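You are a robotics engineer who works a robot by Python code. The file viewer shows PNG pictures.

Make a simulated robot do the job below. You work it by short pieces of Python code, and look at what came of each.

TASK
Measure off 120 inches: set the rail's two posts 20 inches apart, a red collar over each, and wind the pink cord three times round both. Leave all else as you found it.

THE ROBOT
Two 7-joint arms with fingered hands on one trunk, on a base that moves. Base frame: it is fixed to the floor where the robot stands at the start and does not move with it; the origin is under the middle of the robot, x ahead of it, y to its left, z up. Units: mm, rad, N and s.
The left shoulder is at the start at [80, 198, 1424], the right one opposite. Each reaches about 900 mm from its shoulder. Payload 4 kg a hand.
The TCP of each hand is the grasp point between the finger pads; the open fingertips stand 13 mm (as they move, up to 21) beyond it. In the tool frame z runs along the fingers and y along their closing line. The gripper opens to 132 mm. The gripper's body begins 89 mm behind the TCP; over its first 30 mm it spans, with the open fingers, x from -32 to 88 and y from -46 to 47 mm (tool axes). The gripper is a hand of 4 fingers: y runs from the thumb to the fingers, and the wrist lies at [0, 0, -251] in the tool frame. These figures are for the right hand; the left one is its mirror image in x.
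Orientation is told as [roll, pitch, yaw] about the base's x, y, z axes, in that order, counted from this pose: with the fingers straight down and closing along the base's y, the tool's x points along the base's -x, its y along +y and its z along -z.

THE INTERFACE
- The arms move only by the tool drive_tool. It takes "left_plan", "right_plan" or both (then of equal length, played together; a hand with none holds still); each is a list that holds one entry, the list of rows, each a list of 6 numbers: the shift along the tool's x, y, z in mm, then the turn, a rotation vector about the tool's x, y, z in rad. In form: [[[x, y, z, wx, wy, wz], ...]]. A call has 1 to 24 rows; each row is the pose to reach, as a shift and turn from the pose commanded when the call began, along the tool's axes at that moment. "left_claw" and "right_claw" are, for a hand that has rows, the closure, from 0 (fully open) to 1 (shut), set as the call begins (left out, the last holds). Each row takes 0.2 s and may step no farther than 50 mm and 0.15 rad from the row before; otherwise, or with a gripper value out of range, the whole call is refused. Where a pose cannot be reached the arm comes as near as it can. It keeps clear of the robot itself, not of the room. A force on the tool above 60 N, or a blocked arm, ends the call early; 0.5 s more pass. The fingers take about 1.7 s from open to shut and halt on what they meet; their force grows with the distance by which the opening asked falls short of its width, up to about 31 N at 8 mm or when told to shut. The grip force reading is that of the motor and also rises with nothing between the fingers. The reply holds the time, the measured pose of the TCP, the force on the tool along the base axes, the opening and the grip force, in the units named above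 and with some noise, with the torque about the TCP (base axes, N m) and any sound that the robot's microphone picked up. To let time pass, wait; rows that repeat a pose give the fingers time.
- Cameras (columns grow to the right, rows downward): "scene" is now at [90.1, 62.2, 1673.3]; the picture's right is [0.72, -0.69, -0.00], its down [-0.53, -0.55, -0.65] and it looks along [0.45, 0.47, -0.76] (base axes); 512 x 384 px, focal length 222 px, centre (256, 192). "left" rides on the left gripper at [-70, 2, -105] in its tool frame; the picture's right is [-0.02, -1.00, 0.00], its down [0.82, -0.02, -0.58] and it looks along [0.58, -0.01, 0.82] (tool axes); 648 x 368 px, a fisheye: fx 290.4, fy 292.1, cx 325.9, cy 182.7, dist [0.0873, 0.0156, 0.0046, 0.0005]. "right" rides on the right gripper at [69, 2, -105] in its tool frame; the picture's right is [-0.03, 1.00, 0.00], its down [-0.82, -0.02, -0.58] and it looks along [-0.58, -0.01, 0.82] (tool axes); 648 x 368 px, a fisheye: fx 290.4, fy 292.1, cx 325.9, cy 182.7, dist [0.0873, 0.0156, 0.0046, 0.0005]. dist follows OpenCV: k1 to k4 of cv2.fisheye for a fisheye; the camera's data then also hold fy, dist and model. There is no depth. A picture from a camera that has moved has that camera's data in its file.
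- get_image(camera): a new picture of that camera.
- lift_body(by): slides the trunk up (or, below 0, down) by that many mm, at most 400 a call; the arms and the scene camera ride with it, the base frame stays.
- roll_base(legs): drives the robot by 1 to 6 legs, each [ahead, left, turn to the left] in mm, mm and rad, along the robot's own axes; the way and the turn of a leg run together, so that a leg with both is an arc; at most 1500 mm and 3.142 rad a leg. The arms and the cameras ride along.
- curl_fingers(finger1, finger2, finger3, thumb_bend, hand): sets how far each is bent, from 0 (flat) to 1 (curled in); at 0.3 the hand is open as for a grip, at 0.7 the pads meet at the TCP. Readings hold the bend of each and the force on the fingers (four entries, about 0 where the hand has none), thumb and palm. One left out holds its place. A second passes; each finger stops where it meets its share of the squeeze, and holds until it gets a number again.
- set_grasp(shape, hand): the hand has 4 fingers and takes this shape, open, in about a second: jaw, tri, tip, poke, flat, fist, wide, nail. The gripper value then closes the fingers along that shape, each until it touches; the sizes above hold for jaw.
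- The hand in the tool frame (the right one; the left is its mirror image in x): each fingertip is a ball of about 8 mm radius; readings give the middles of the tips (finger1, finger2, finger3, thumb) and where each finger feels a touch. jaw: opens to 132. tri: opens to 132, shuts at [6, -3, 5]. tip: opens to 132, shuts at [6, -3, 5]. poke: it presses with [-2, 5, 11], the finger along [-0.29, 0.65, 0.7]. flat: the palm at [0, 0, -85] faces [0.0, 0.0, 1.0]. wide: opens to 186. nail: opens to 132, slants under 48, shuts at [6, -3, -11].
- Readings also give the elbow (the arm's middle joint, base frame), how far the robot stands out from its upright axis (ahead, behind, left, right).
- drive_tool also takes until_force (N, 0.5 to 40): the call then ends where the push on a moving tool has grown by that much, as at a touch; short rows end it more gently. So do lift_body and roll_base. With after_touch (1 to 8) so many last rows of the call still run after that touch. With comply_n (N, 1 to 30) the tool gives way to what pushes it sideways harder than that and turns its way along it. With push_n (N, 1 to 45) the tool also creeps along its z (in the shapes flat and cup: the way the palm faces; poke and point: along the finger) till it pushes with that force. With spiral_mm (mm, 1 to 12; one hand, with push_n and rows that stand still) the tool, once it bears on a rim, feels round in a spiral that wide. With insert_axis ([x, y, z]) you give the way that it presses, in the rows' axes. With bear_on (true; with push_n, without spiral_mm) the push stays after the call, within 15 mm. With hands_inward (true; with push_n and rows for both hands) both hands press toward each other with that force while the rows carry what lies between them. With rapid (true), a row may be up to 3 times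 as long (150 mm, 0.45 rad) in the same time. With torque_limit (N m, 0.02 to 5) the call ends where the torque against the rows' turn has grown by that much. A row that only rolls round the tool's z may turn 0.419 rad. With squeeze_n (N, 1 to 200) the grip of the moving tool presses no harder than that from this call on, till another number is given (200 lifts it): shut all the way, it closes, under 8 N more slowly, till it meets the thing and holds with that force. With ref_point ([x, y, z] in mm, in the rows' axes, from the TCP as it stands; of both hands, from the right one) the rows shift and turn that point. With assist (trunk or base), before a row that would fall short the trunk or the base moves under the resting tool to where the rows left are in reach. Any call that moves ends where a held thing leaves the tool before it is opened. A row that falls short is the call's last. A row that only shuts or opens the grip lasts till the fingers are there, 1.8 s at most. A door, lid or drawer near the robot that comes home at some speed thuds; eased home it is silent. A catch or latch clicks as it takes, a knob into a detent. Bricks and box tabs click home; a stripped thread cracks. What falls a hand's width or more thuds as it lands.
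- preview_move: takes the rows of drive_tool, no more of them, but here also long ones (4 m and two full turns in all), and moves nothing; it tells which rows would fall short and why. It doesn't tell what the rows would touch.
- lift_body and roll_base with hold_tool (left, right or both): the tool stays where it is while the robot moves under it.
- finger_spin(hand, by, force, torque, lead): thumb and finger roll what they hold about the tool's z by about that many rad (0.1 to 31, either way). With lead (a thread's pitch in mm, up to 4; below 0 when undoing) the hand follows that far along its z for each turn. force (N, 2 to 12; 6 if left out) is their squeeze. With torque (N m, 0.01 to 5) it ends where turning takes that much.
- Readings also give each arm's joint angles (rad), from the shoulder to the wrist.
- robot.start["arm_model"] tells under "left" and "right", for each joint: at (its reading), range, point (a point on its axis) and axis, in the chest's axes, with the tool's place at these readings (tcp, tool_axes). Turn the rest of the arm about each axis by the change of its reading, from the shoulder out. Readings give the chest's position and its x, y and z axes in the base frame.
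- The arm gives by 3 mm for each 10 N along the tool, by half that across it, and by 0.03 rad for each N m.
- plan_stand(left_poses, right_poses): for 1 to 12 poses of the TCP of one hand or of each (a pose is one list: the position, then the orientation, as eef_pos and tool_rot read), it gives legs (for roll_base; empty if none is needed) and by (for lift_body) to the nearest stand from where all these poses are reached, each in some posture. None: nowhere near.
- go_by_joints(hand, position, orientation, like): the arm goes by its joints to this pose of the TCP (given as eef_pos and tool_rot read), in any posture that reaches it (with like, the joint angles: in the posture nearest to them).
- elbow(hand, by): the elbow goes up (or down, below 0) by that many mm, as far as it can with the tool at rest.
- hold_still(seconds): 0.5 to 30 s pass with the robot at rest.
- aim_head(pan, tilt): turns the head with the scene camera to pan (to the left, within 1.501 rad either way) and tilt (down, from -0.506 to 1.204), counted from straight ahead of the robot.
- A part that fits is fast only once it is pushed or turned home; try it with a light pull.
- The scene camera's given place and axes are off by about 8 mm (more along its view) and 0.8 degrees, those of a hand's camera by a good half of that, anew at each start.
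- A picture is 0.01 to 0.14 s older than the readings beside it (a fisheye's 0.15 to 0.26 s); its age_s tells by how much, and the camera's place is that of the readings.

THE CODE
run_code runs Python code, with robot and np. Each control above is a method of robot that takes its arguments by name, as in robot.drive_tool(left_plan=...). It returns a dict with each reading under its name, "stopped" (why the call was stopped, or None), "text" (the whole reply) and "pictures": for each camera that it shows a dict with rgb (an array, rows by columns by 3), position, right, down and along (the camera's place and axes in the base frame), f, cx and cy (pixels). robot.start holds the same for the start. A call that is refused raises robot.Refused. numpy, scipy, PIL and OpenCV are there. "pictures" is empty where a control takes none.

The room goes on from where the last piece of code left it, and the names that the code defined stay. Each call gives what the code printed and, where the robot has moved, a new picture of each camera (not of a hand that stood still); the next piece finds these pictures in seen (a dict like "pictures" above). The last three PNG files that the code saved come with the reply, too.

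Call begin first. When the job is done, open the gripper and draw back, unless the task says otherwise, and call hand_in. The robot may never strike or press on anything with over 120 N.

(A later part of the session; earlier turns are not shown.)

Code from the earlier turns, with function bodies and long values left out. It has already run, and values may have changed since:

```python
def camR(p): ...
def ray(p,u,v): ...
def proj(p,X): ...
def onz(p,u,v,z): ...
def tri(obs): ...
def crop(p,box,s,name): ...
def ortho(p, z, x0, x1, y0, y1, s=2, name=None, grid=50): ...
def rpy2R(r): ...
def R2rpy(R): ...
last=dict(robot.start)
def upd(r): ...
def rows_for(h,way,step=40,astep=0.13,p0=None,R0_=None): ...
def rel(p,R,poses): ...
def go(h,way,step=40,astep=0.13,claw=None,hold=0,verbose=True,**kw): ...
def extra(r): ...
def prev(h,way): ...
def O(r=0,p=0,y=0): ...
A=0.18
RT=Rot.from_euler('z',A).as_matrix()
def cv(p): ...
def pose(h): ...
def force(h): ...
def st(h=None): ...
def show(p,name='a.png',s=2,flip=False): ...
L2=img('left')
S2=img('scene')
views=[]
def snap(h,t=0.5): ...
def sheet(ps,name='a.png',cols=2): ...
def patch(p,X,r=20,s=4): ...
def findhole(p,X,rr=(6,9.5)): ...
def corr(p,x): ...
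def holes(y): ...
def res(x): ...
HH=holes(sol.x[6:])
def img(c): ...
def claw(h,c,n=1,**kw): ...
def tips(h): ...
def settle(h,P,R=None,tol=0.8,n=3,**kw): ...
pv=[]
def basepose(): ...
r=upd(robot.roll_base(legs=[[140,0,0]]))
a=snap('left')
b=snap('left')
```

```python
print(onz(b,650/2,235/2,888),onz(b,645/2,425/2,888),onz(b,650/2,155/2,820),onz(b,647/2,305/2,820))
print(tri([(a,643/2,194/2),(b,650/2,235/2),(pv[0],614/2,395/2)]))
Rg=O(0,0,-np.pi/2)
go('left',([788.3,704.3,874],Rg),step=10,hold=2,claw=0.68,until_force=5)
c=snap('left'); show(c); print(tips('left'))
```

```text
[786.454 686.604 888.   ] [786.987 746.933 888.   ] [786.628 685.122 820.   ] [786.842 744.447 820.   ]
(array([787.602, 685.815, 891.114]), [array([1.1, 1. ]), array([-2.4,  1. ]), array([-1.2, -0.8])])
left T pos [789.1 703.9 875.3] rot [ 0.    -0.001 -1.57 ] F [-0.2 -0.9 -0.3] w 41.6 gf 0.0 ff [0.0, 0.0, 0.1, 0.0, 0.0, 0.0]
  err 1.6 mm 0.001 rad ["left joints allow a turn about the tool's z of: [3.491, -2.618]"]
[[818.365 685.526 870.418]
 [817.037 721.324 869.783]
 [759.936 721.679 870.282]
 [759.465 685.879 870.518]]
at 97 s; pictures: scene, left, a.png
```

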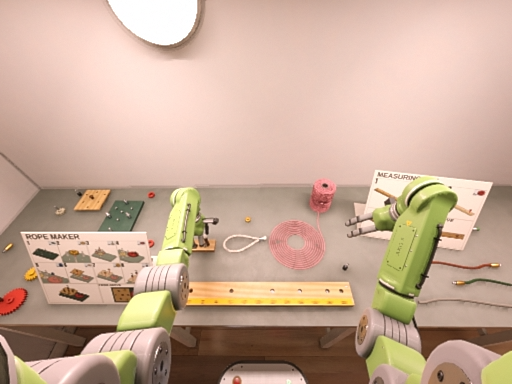

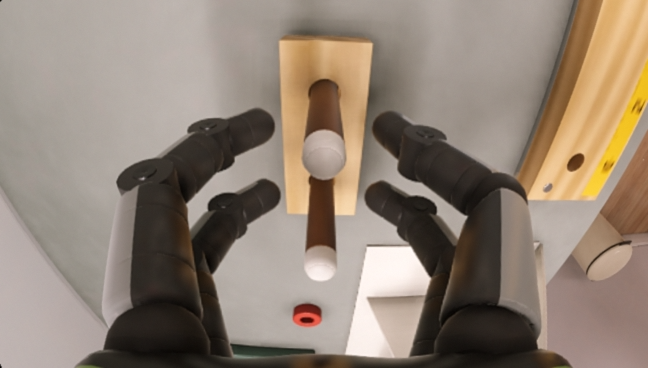

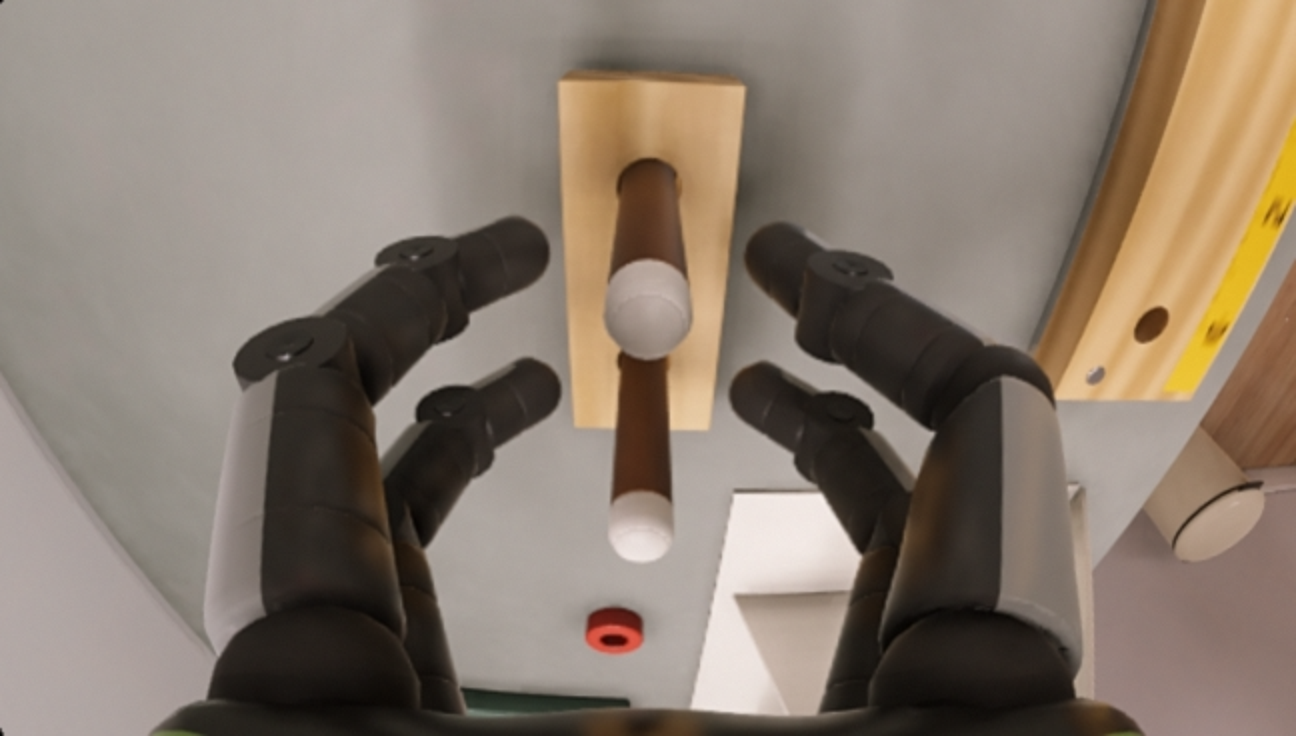

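```python
print(onz(c,648/2,315/2,890),onz(c,648/2,186/2,820))
r=claw('left',1.0,squeeze_n=15); st('left'); print(last['left_fingertips'],extra(r))
r=claw('left',1.0,n=3); st('left'); print(last['left_fingertips'],extra(r))
d=snap('left'); show(d)
```

```text
[787.358 687.512 890.   ] [787.641 686.308 820.   ]
left T pos [789.1 703.8 875.2] rot [ 0.    -0.001 -1.57 ] F [ 1.1 -0.4 -0.1] w 11.3 gf 0.0 ff [0.3, 0.0, 0.0, 0.0, 0.3, 0.0]
[[-18.1, 16.7, 5.3], [17.7, 10.7, 4.7], [18.2, -11.0, 5.0], [-18.6, -12.9, 5.3]] ["left joints allow a turn about the tool's z of: [3.491, -2.618]"]
left T pos [789.  703.8 875.2] rot [ 0.    -0.001 -1.57 ] F [ 0.3 -0.9  0.7] w 7.3 gf 8.5 ff [6.0, 0.0, 0.0, 0.1, 6.0, 0.0]
[[-18.4, 14.7, 4.0], [18.1, 4.5, 4.0], [17.7, -5.9, 5.2], [-17.9, -12.3, 4.9]] ["left joints allow a turn about the tool's z of: [3.491, -2.618]"]
at 100 s; pictures: scene, left, a.png
```

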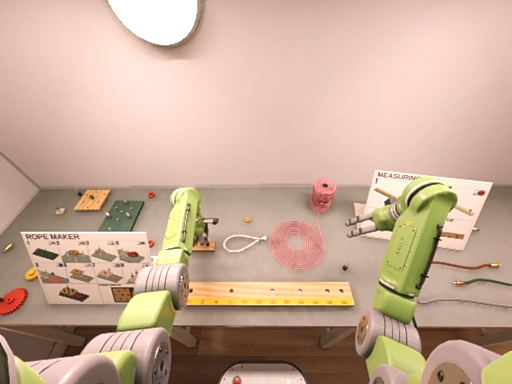

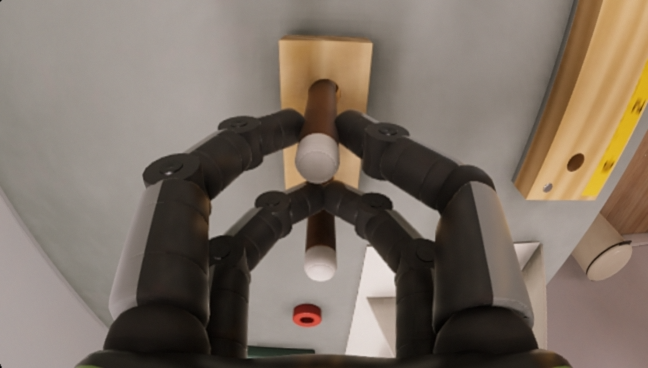

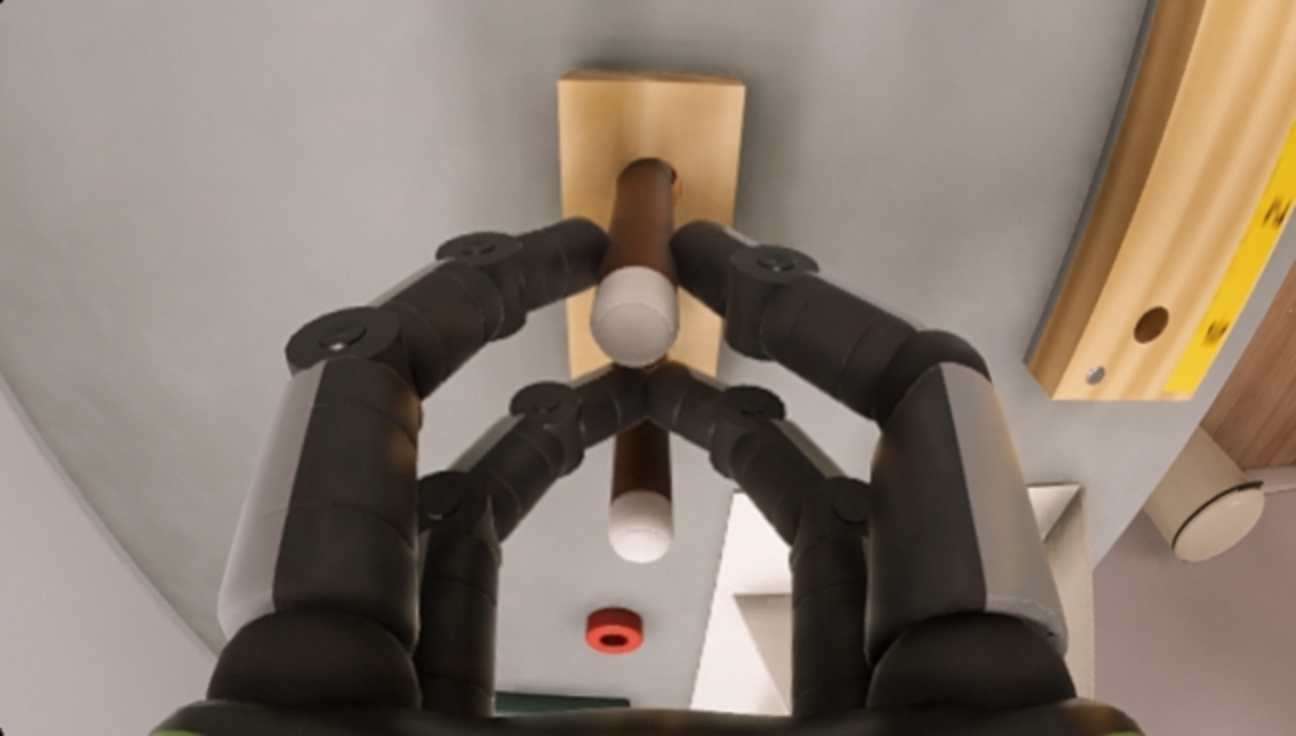

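```python
p,R=pose('left')
r=go('left',(p+[0,0,30],None),step=6,until_force=4)
e=snap('left')
if not r['stopped']:
    r=go('left',(p+[0,0,110],None),step=20,hold=1)
f=snap('left'); sheet([e,f],cols=1); print(last['left_fingertips']); show(f,'b.png')
```

```text
left T pos [787.8 704.  905.1] rot [ 0.    -0.001 -1.57 ] F [-0.1  0.   1. ] w 6.4 gf 14.9 ff [11.9, 0.0, 0.0, 0.0, 12.0, 0.1]
  err 1.3 mm 0.000 rad ["left joints allow a turn about the tool's z of: [3.491, -2.618]"]
left T pos [789.9 703.5 984.1] rot [ 0.    -0.001 -1.57 ] F [-0.  -0.1  0.7] w 6.5 gf 14.9 ff [12.2, 0.1, 0.0, 0.0, 12.3, 0.0]
  err 1.5 mm 0.000 rad ["left joints allow a turn about the tool's z of: [3.84, -2.443]"]
[[-18.3, 15.1, 4.9], [18.3, 3.8, 4.1], [18.3, -5.7, 3.7], [-18.0, -11.5, 4.5]]
at 104 s; pictures: scene, left, a.png, b.png
```

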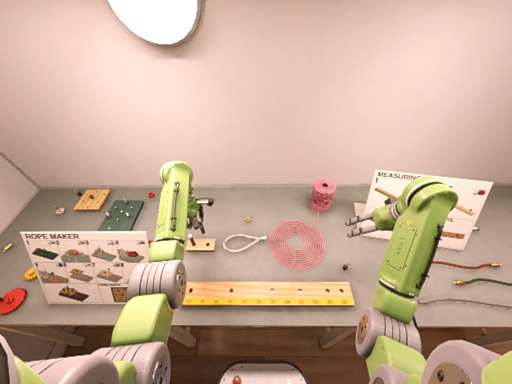

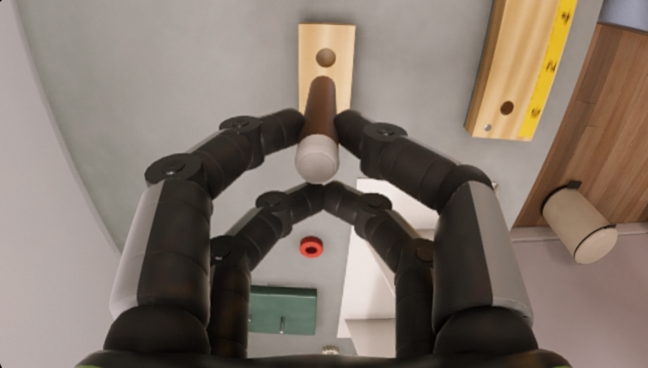

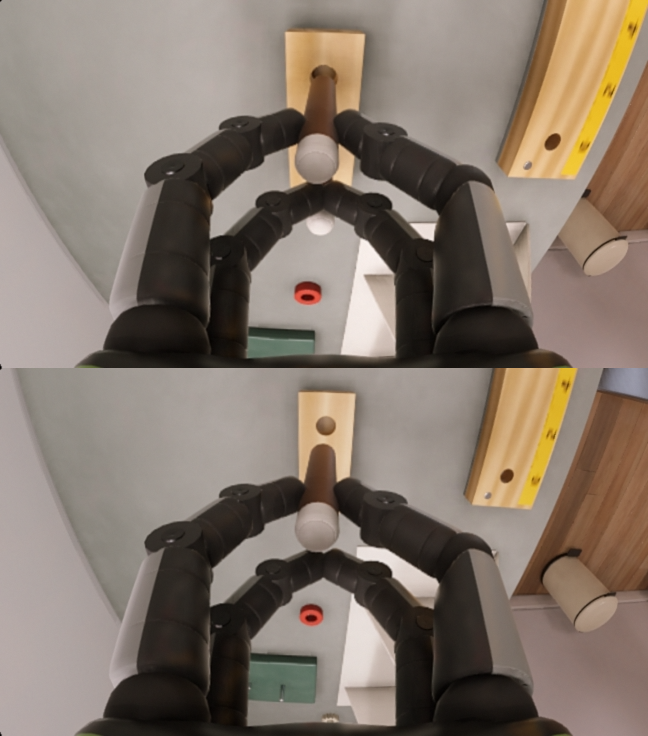

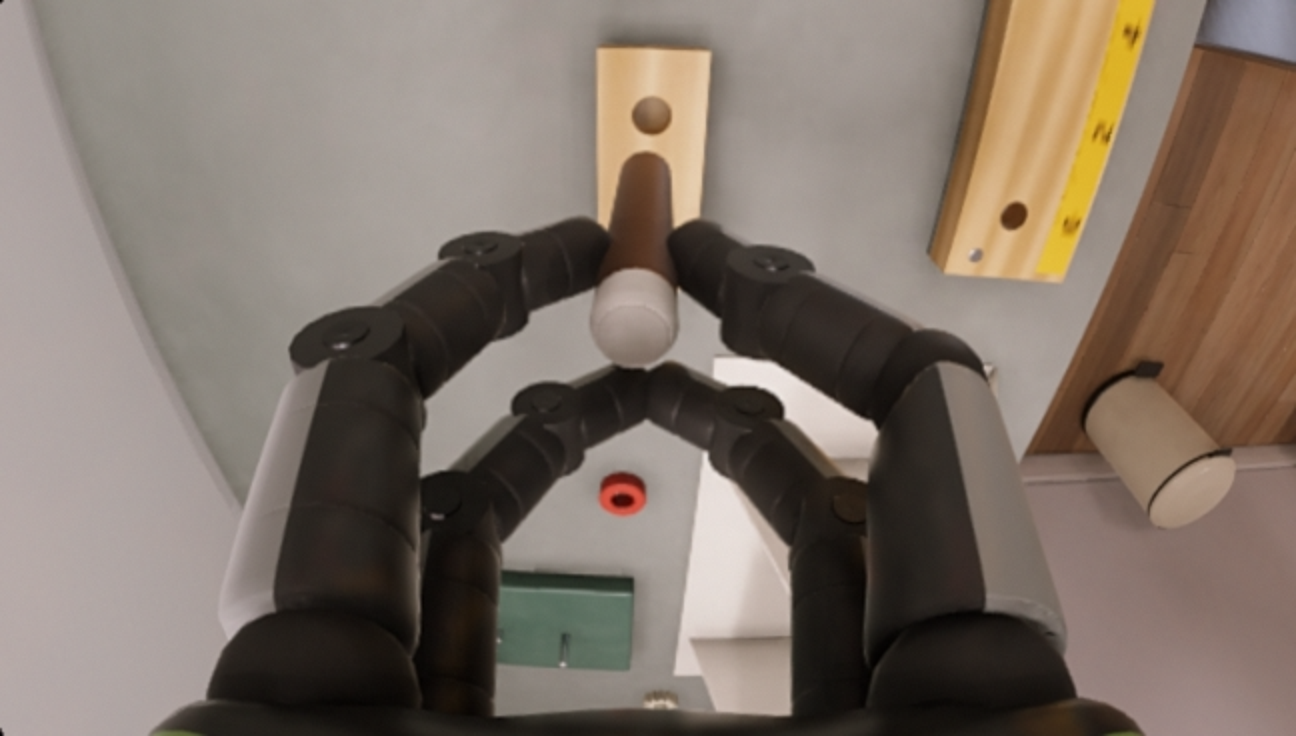

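```python
def totool(p,X): P,R=p['tcp']; return R.T@(np.asarray(X)-P)
def ontool(p,u,v,zt):
    P,R=p['tcp']; o=R.T@(p['position']-P); d=R.T@ray(p,u,v); return o+d*(zt-o[2])/d[2]
print('top',ontool(f,634/2,322/2,-14), 'before', ontool(c,648/2,315/2,-14))
for zt in (66,70,74): print('bottom near edge',ontool(f,646/2,152/2,zt), ontool(f,620/2,178/2,zt),ontool(f,671/2,178/2,zt))
print('hole',onz(f,651/2,115/2,820),onz(f,632/2,115/2,820),onz(f,671/2,115/2,820), onz(f,1014/2,215/2,822.7))
go('left',([596.5,738.5,915],Rg),hold=2)
g=snap('left'); show(g); print(findhole(g,HH[0])[0])
```

```text
top [-14.993   1.364 -14.   ] before [-15.908  -1.713 -14.   ]
bottom near edge [-25.585  -0.247  66.   ] [-17.377   7.445  66.   ] [-17.746  -7.996  66.   ]
bottom near edge [-24.533  -0.251  70.   ] [-16.135   7.62   70.   ] [-16.512  -8.18   70.   ]
bottom near edge [-23.482  -0.255  74.   ] [-14.893   7.795  74.   ] [-15.279  -8.363  74.   ]
hole [787.385 686.095 820.   ] [796.005 686.296 820.   ] [778.311 685.823 820.   ] [594.404 720.925 822.7  ]
left T pos [597.4 740.5 918.5] rot [ 0.    -0.001 -1.57 ] F [-0.  -0.8  0.5] w 6.5 gf 15.0 ff [12.3, 0.0, 0.0, 0.0, 12.3, 0.1]
  err 4.1 mm 0.001 rad ["left joints allow a turn about the tool's z of: [3.665, -2.618]"]
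None
at 107 s; pictures: scene, left, a.png
```

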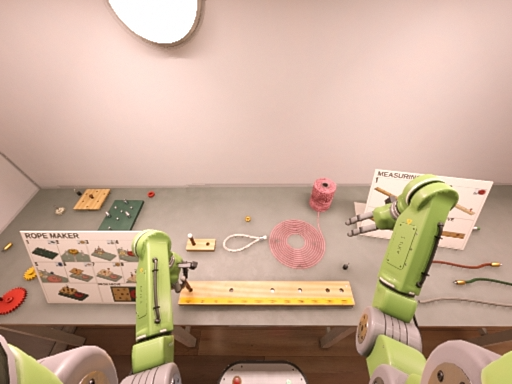

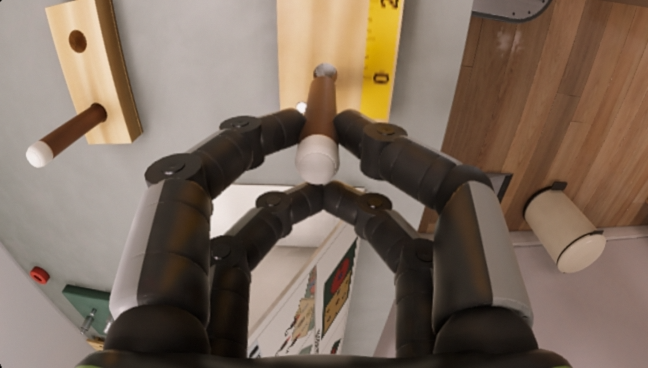

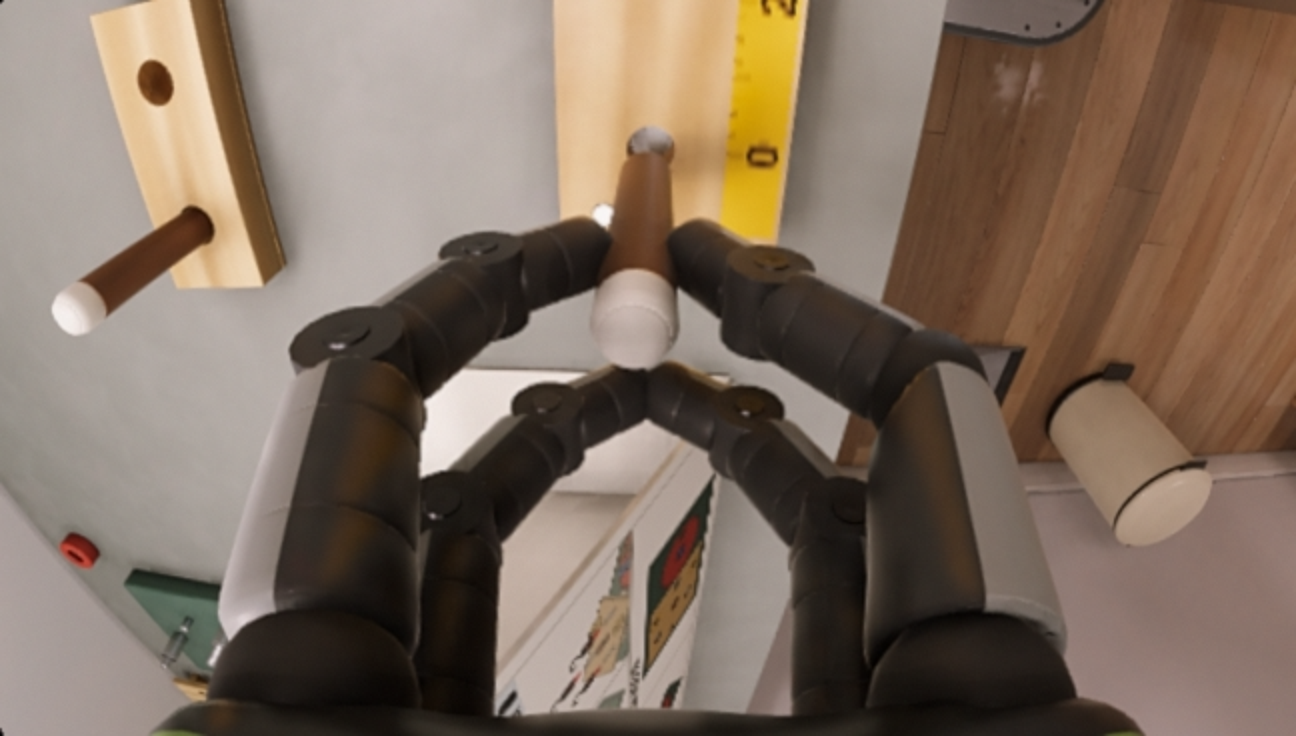

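```python
print(onz(g,650/2,127/2,822.7),onz(g,627/2,148/2,822.7),onz(g,674/2,148/2,822.7))
foot=np.array([-17.3,-0.3,70])
hole=np.array([595.8,721.3,822.7])
p,R=pose('left')
go('left',(hole+[0,0,5]-R@foot,None),step=8,hold=2,until_force=4)
g2=snap('left'); crop(g2,(260,30,390,200),5,'a.png'); p,R=pose('left'); print(p+R@foot)
```

```text
[596.851 712.754 822.7  ] [604.461 720.129 822.7  ] [588.534 719.712 822.7  ]
left T pos [594.2 737.1 899.1] rot [ 0.002 -0.001 -1.57 ] F [-0.3  0.3 -0.6] w 6.5 gf 14.8 ff [12.2, 0.0, 0.1, 0.0, 12.4, 0.1]
  err 2.8 mm 0.002 rad ["left joints allow a turn about the tool's z of: [3.491, -2.618]"]
[595.546 719.971 829.417]
at 109 s; pictures: scene, left, a.png
```

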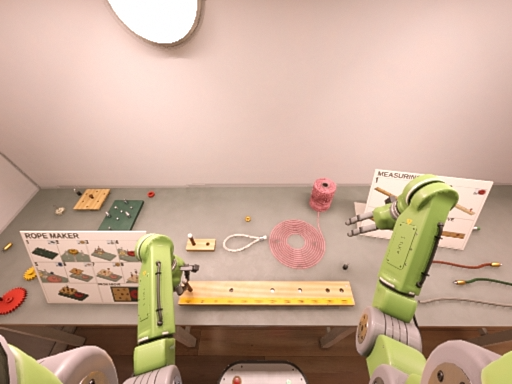

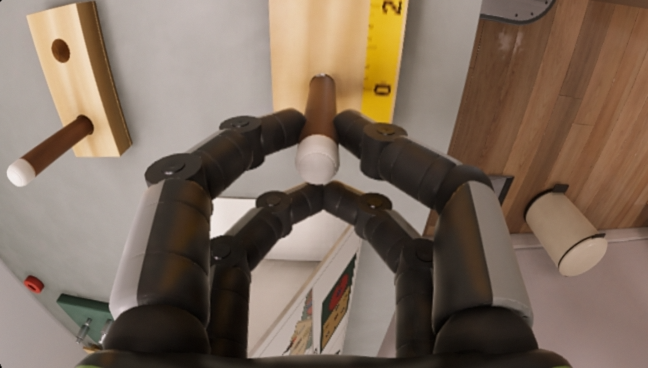

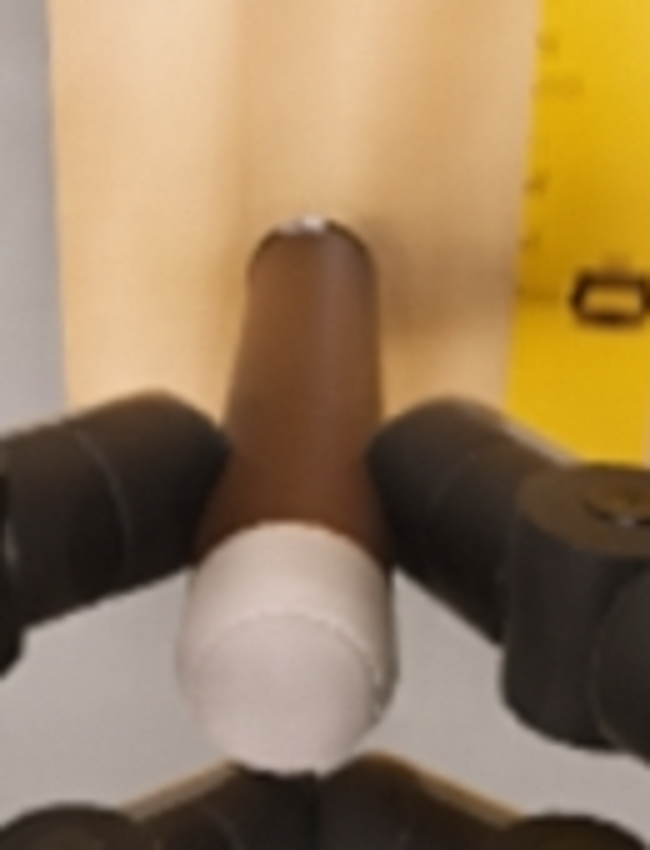

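```python
p,R=pose('left')
r=go('left',(p+[0.3,0.6,-32],None),step=3,until_force=3)
g3=snap('left'); st('left'); crop(g3,(260,30,390,200),5,'a.png'); p,R=pose('left'); print(p+R@foot)
```

```text
left T pos [596.3 738.2 875. ] rot [ 0.    -0.001 -1.57 ] F [ 0.5 -0.2  1.1] w 6.5 gf 14.9 ff [12.3, 0.0, 0.0, 0.0, 12.4, 0.0]
STOPPED stopped in row 10 (left hand): the force on the tool changed by as much as was asked; the commanded pose now lies on the row's line, as far along as the tool got
  err 7.6 mm 0.000 rad ["left joints allow a turn about the tool's z of: [3.491, -2.618]", "stopped in row 10 (left hand): the force on the tool changed by as much as was asked; the commanded pose now lies on the row's line, as far along as the tool got"]
left T pos [595.  738.5 875.6] rot [ 0.    -0.001 -1.57 ] F [ 0.5 -0.5  1.1] w 6.5 gf 14.8 ff [12.3, 0.0, 0.0, 0.0, 12.4, 0.0]
[594.741 721.134 805.617]
at 112 s; pictures: scene, left, a.png
```

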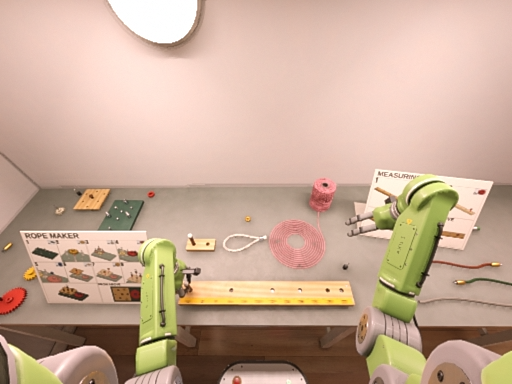

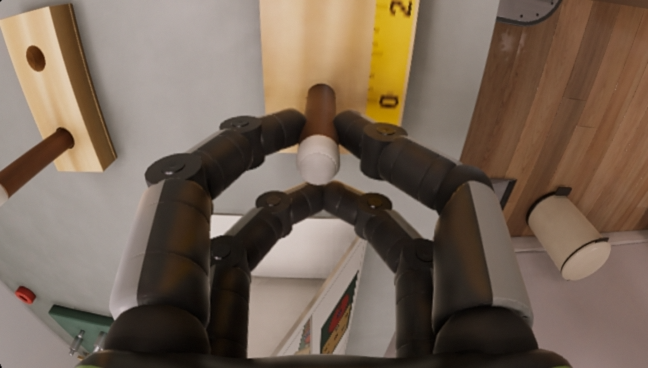

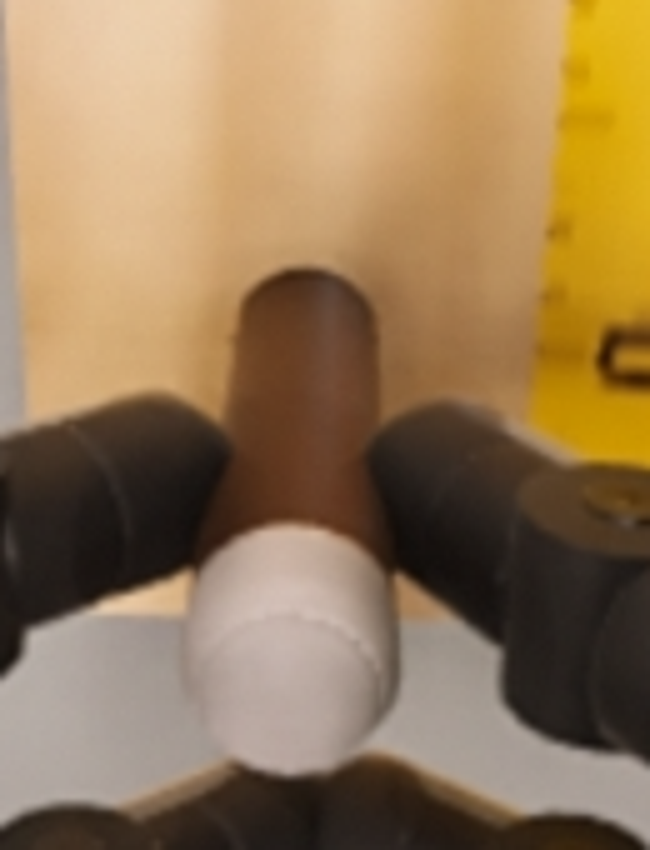

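```python
r=upd(robot.drive_tool(left_plan=[[[0]*6]*8],push_n=10)); st('left'); print(extra(r), last['left_fingertips'])
g4=snap('left'); st('left'); crop(g4,(260,30,390,200),5,'a.png')
```

```text
left T pos [595.6 736.1 872.2] rot [ 0.002 -0.004 -1.567] F [-0.8 -1.8  7.2] w 6.6 gf 15.4 ff [13.2, 0.0, 0.0, 0.0, 13.3, 0.1]
["left joints allow a turn about the tool's z of: [3.491, -2.618]"] [[-17.9, 14.1, 4.0], [18.3, 3.8, 4.1], [18.3, -5.7, 3.7], [-18.9, -11.6, 4.2]]
left T pos [595.6 736.1 872.2] rot [ 0.002 -0.004 -1.567] F [-0.1 -2.   8.2] w 6.6 gf 14.9 ff [13.2, 0.1, 0.1, 0.0, 13.1, 0.0]
at 115 s; pictures: scene, left, a.png
```

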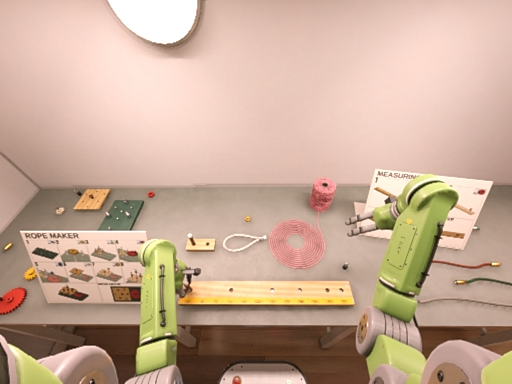

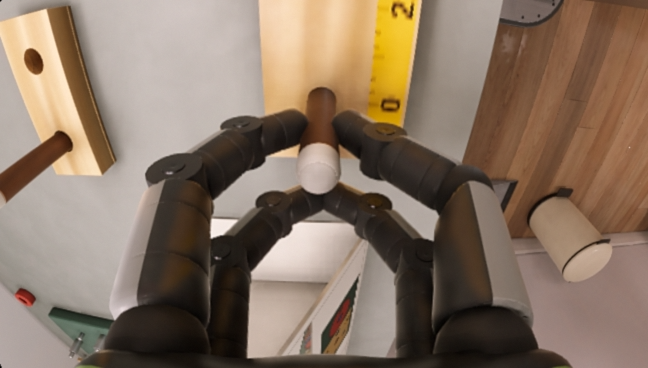

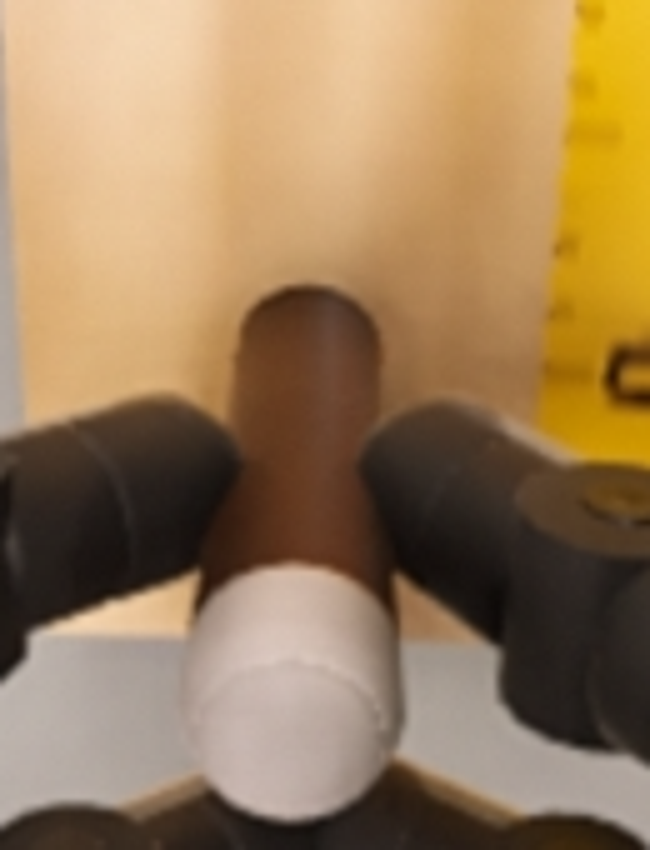

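```python
p,R=pose('left')
go('left',(p+[0,1.5,1.5],None),verbose=False)
claw('left',0.68,n=3); st('left')
go('left',(p+[0,0,60],None),step=15,verbose=False)
h1=snap('left')
go('left',[([620,720,950],Rg),([787.5,764.8,930],Rg)],hold=2)
h2=snap('left'); show(h1,'a.png'); show(h2,'b.png'); print(last['left_elbow'])
```

```text
left T pos [594.8 737.4 874.1] rot [ 0.    -0.004 -1.567] F [ 0.2  1.2 -0.2] w 43.4 gf 0.0 ff [0.0, 0.1, 0.0, 0.0, 0.1, 0.1]
left T pos [594.2 736.5 928.4] rot [ 0.002 -0.003 -1.567] F [ 0.6 -0.3 -0.2] w 43.4 gf 0.0 ff [0.1, 0.0, 0.0, 0.0, 0.0, 0.0]
  err 4.1 mm 0.002 rad ["left joints allow a turn about the tool's z of: [3.665, -2.094]"]
left T pos [790.6 764.  930.4] rot [ 0.001  0.003 -1.57 ] F [-0.1 -0.4  0.6] w 43.7 gf 0.0 ff [0.1, 0.0, 0.1, 0.0, 0.0, 0.0]
  err 3.2 mm 0.003 rad ["left joints allow a turn about the tool's z of: [3.491, -2.618]"]
[355.3, 770.8, 1203.5]
at 122 s; pictures: scene, left, a.png, b.png
```

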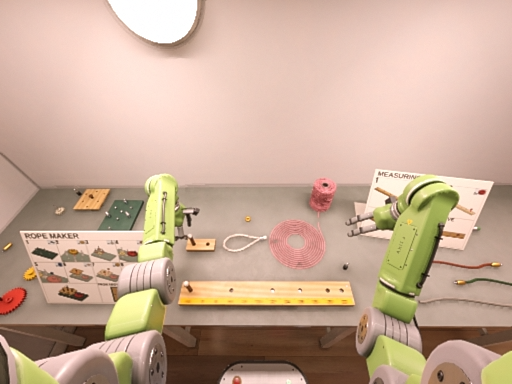

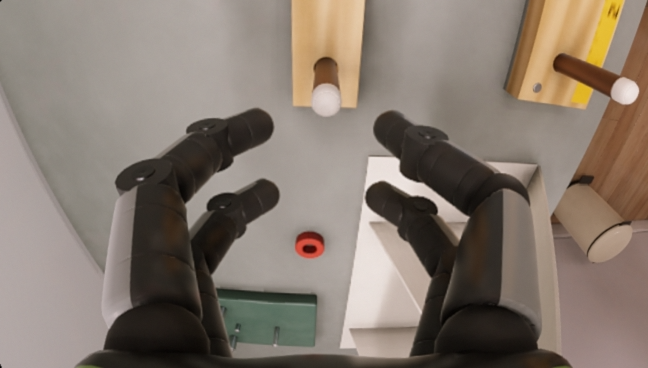

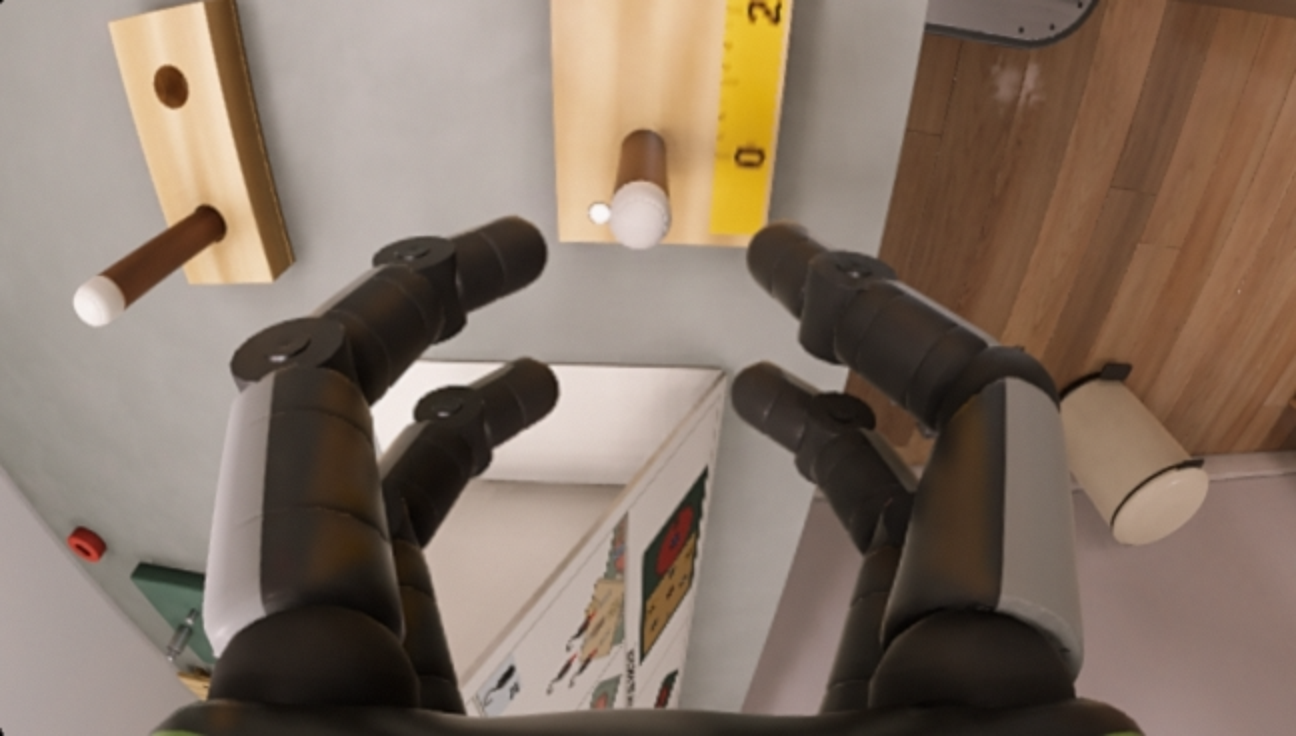

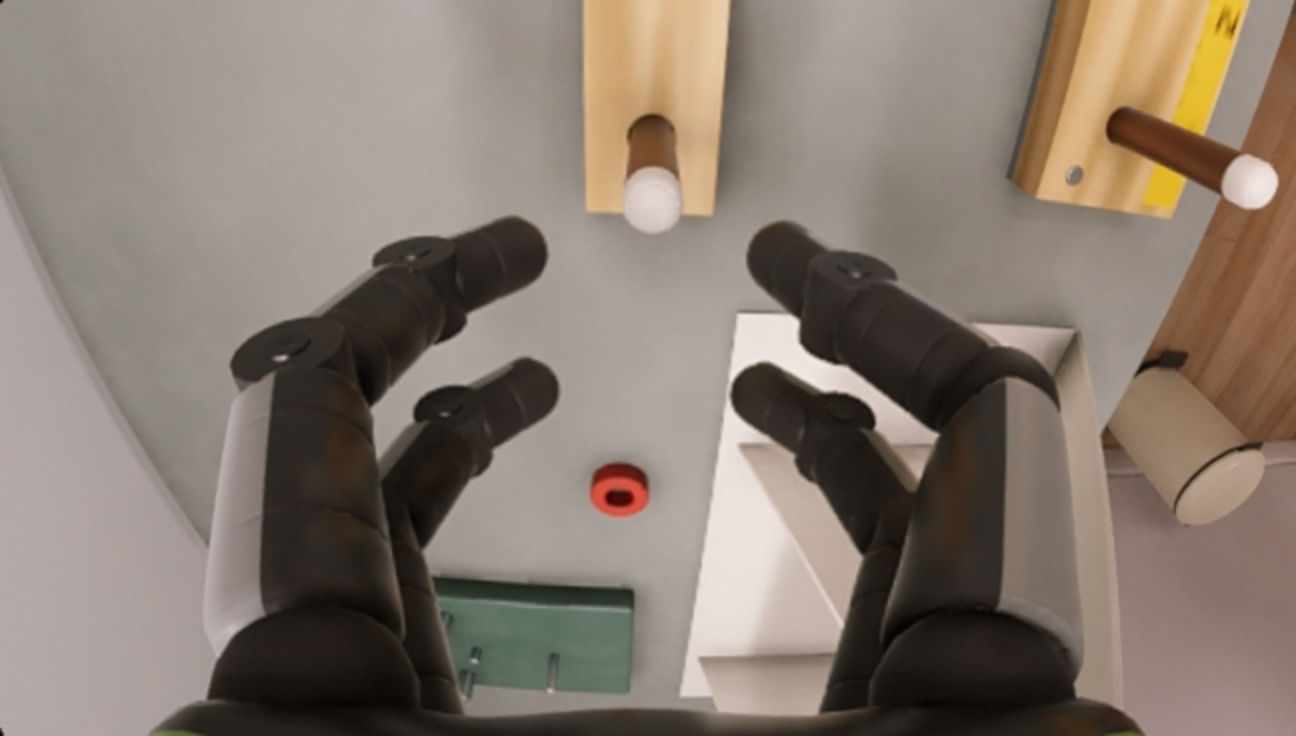

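```python
B=onz(h2,653/2,204/2,890); print(B,onz(h2,652/2,137/2,820), 'A top',tri([(h1,640/2,218/2),(h2,1250/2,181/2)]))
go('left',([B[0],B[1]+16.5,875],Rg),step=10,hold=2,until_force=5)
c=snap('left'); show(c,'a.png')
```

```text
[786.104 747.051 890.   ] [786.32  746.143 820.   ] A top (array([595.633, 720.424, 892.451]), [array([-0.1, -1. ]), array([-0. ,  0.8])])
left T pos [786.8 764.7 874.9] rot [ 0.     0.003 -1.576] F [0.2 0.4 0.2] w 43.7 gf 0.0 ff [0.0, 0.1, 0.0, 0.0, 0.0, 0.0]
  err 1.3 mm 0.006 rad ["left joints allow a turn about the tool's z of: [3.316, -2.793]"]
at 125 s; pictures: scene, left, a.png
```

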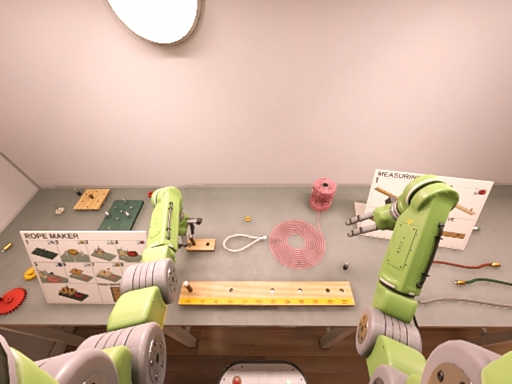

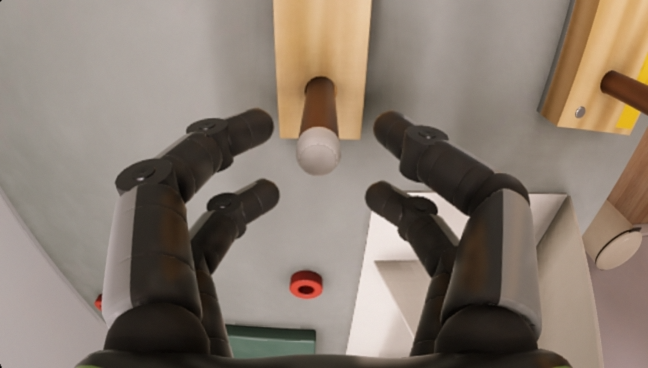

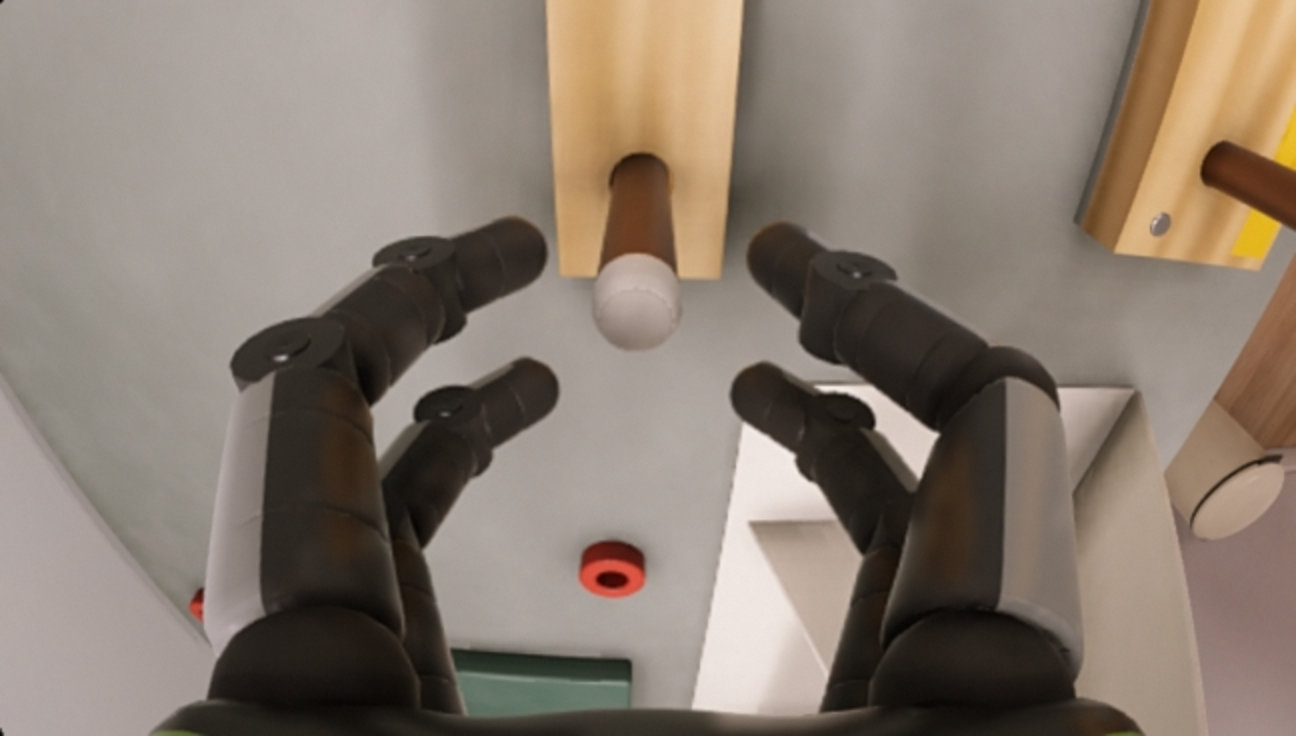

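```python
claw('left',1.0,squeeze_n=15); claw('left',1.0,n=5); st('left')
p,R=pose('left')
r=go('left',(p+[0,0,30],None),step=6,until_force=4)
assert not r['stopped']
go('left',(p+[0,-30,120],None),step=25,verbose=False)
go('right',([560,-100,1080],O(0,-0.3,0)),verbose=False)
prev('left',([595.4,230,930],Rg))
go('left',[([680,500,990],Rg),([595.4,235,960],Rg)],hold=2)
g=snap('left'); show(g)
```

```text
left T pos [786.8 764.8 874.9] rot [ 0.     0.003 -1.576] F [-0.7  0.   0.3] w 9.5 gf 15.1 ff [12.2, 0.0, 0.1, 0.1, 12.3, 0.0]
left T pos [785.3 766.4 905.1] rot [ 0.001  0.003 -1.576] F [ 0.3 -0.2  0.3] w 9.5 gf 15.0 ff [12.3, 0.0, 0.0, 0.0, 12.3, 0.1]
  err 2.2 mm 0.001 rad ["left joints allow a turn about the tool's z of: [3.316, -2.618]"]
every row is in reach
left fingertips at the last pose, as now bent (base frame): [[561.0, 319.0, 928.0], [545.0, 353.0, 927.0], [535.0, 351.0, 928.0], [535.0, 313.0, 928.0]]
left T pos [593.7 239.  961.4] rot [-0.003 -0.005 -1.566] F [ 0.2  0.7 -1.1] w 9.5 gf 15.5 ff [11.8, 0.0, 0.0, 0.0, 12.0, 0.0]
  err 4.6 mm 0.008 rad ["left joints allow a turn about the tool's z of: [4.712, -1.396]"]
at 138 s; pictures: scene, right, left, a.png
```

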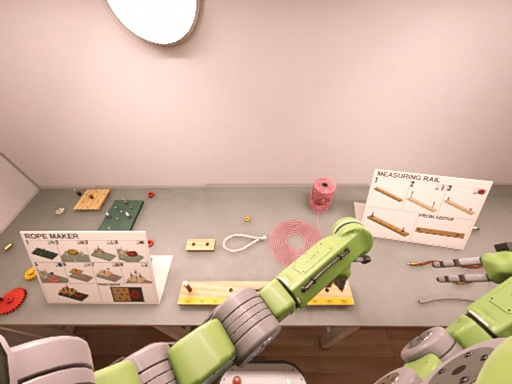

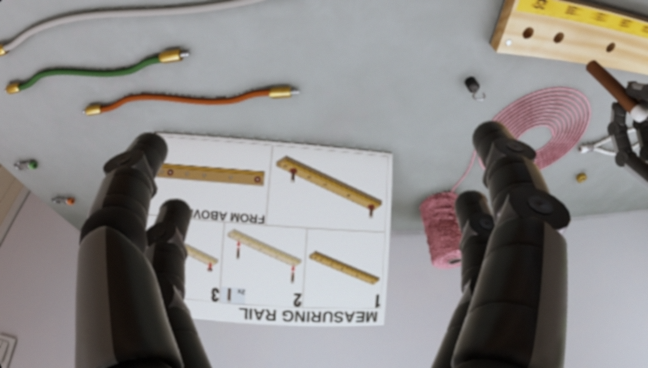

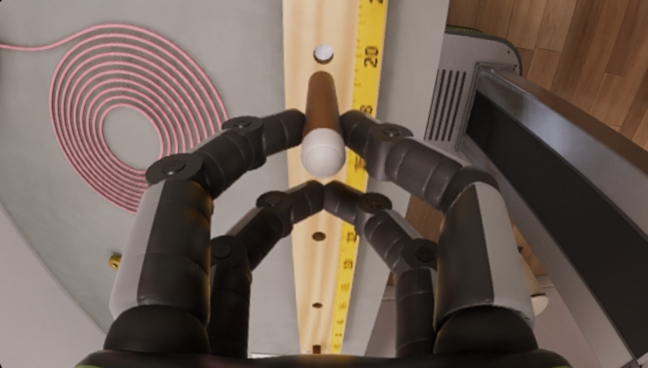

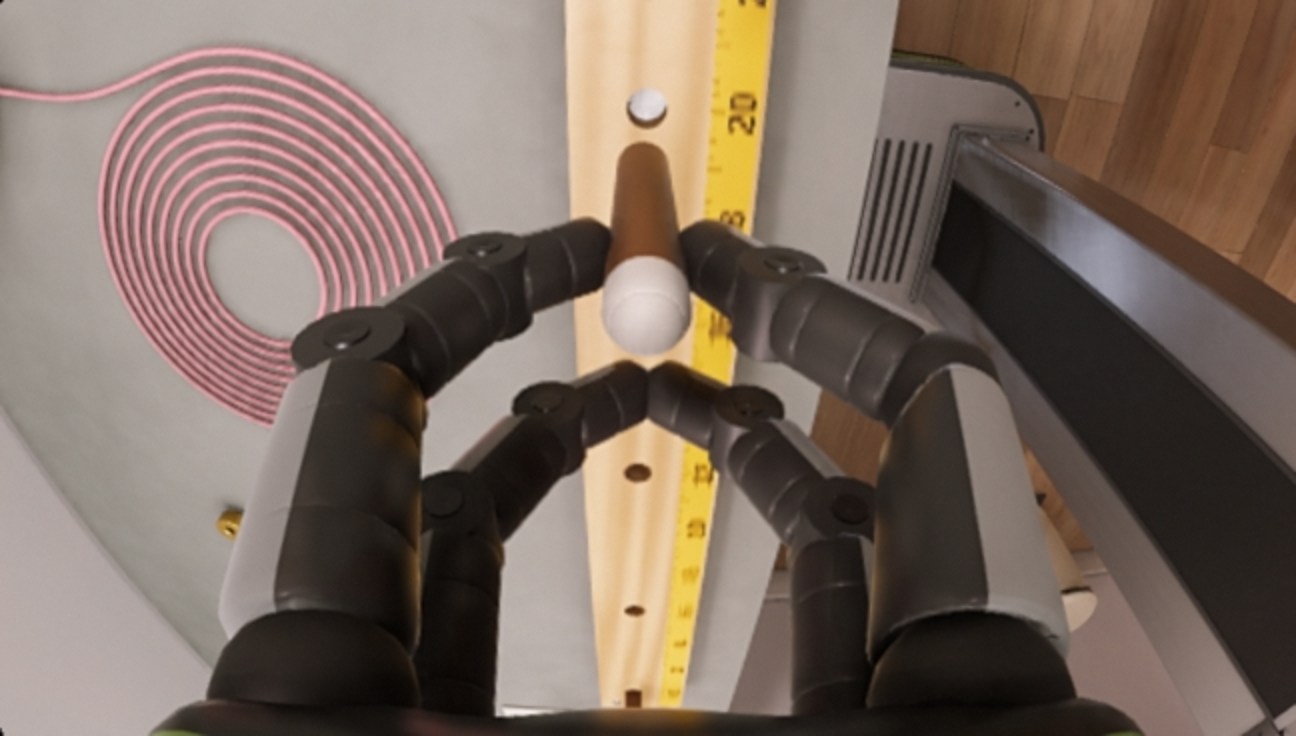

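```python
print(onz(g,647/2,107.5/2,822.7))
print('top',ontool(g,646/2,311/2,-14),'edge',ontool(g,642/2,143/2,70))
e_=ontool(g,642/2,143/2,70); foot=np.array([e_[0]+7.2,e_[1],70]); print(foot)
hole=onz(g,647/2,107.5/2,822.7)
p,R=pose('left')
go('left',(hole+[0,0,25]-R@foot,None),step=15,hold=1,verbose=False)
go('left',(hole+[0,0,6]-R@foot,None),step=8,hold=2,until_force=4)
g2=snap('left'); crop(g2,(260,30,390,200),5,'a.png'); p,R=pose('left'); print(p+R@foot)
```

```text
[594.012 213.379 822.7  ]
top [-15.74   -1.279 -14.   ] edge [-25.278   0.749  70.   ]
[-18.078   0.749  70.   ]
left T pos [592.8 233.7 901.1] rot [-0.002 -0.005 -1.566] F [0.2 0.8 1.1] w 9.5 gf 14.8 ff [11.8, 0.0, 0.0, 0.0, 12.0, 0.0]
  err 3.2 mm 0.000 rad ["left joints allow a turn about the tool's z of: [4.538, -1.571]"]
[593.424 215.336 831.09 ]
at 141 s; pictures: scene, left, a.png
```

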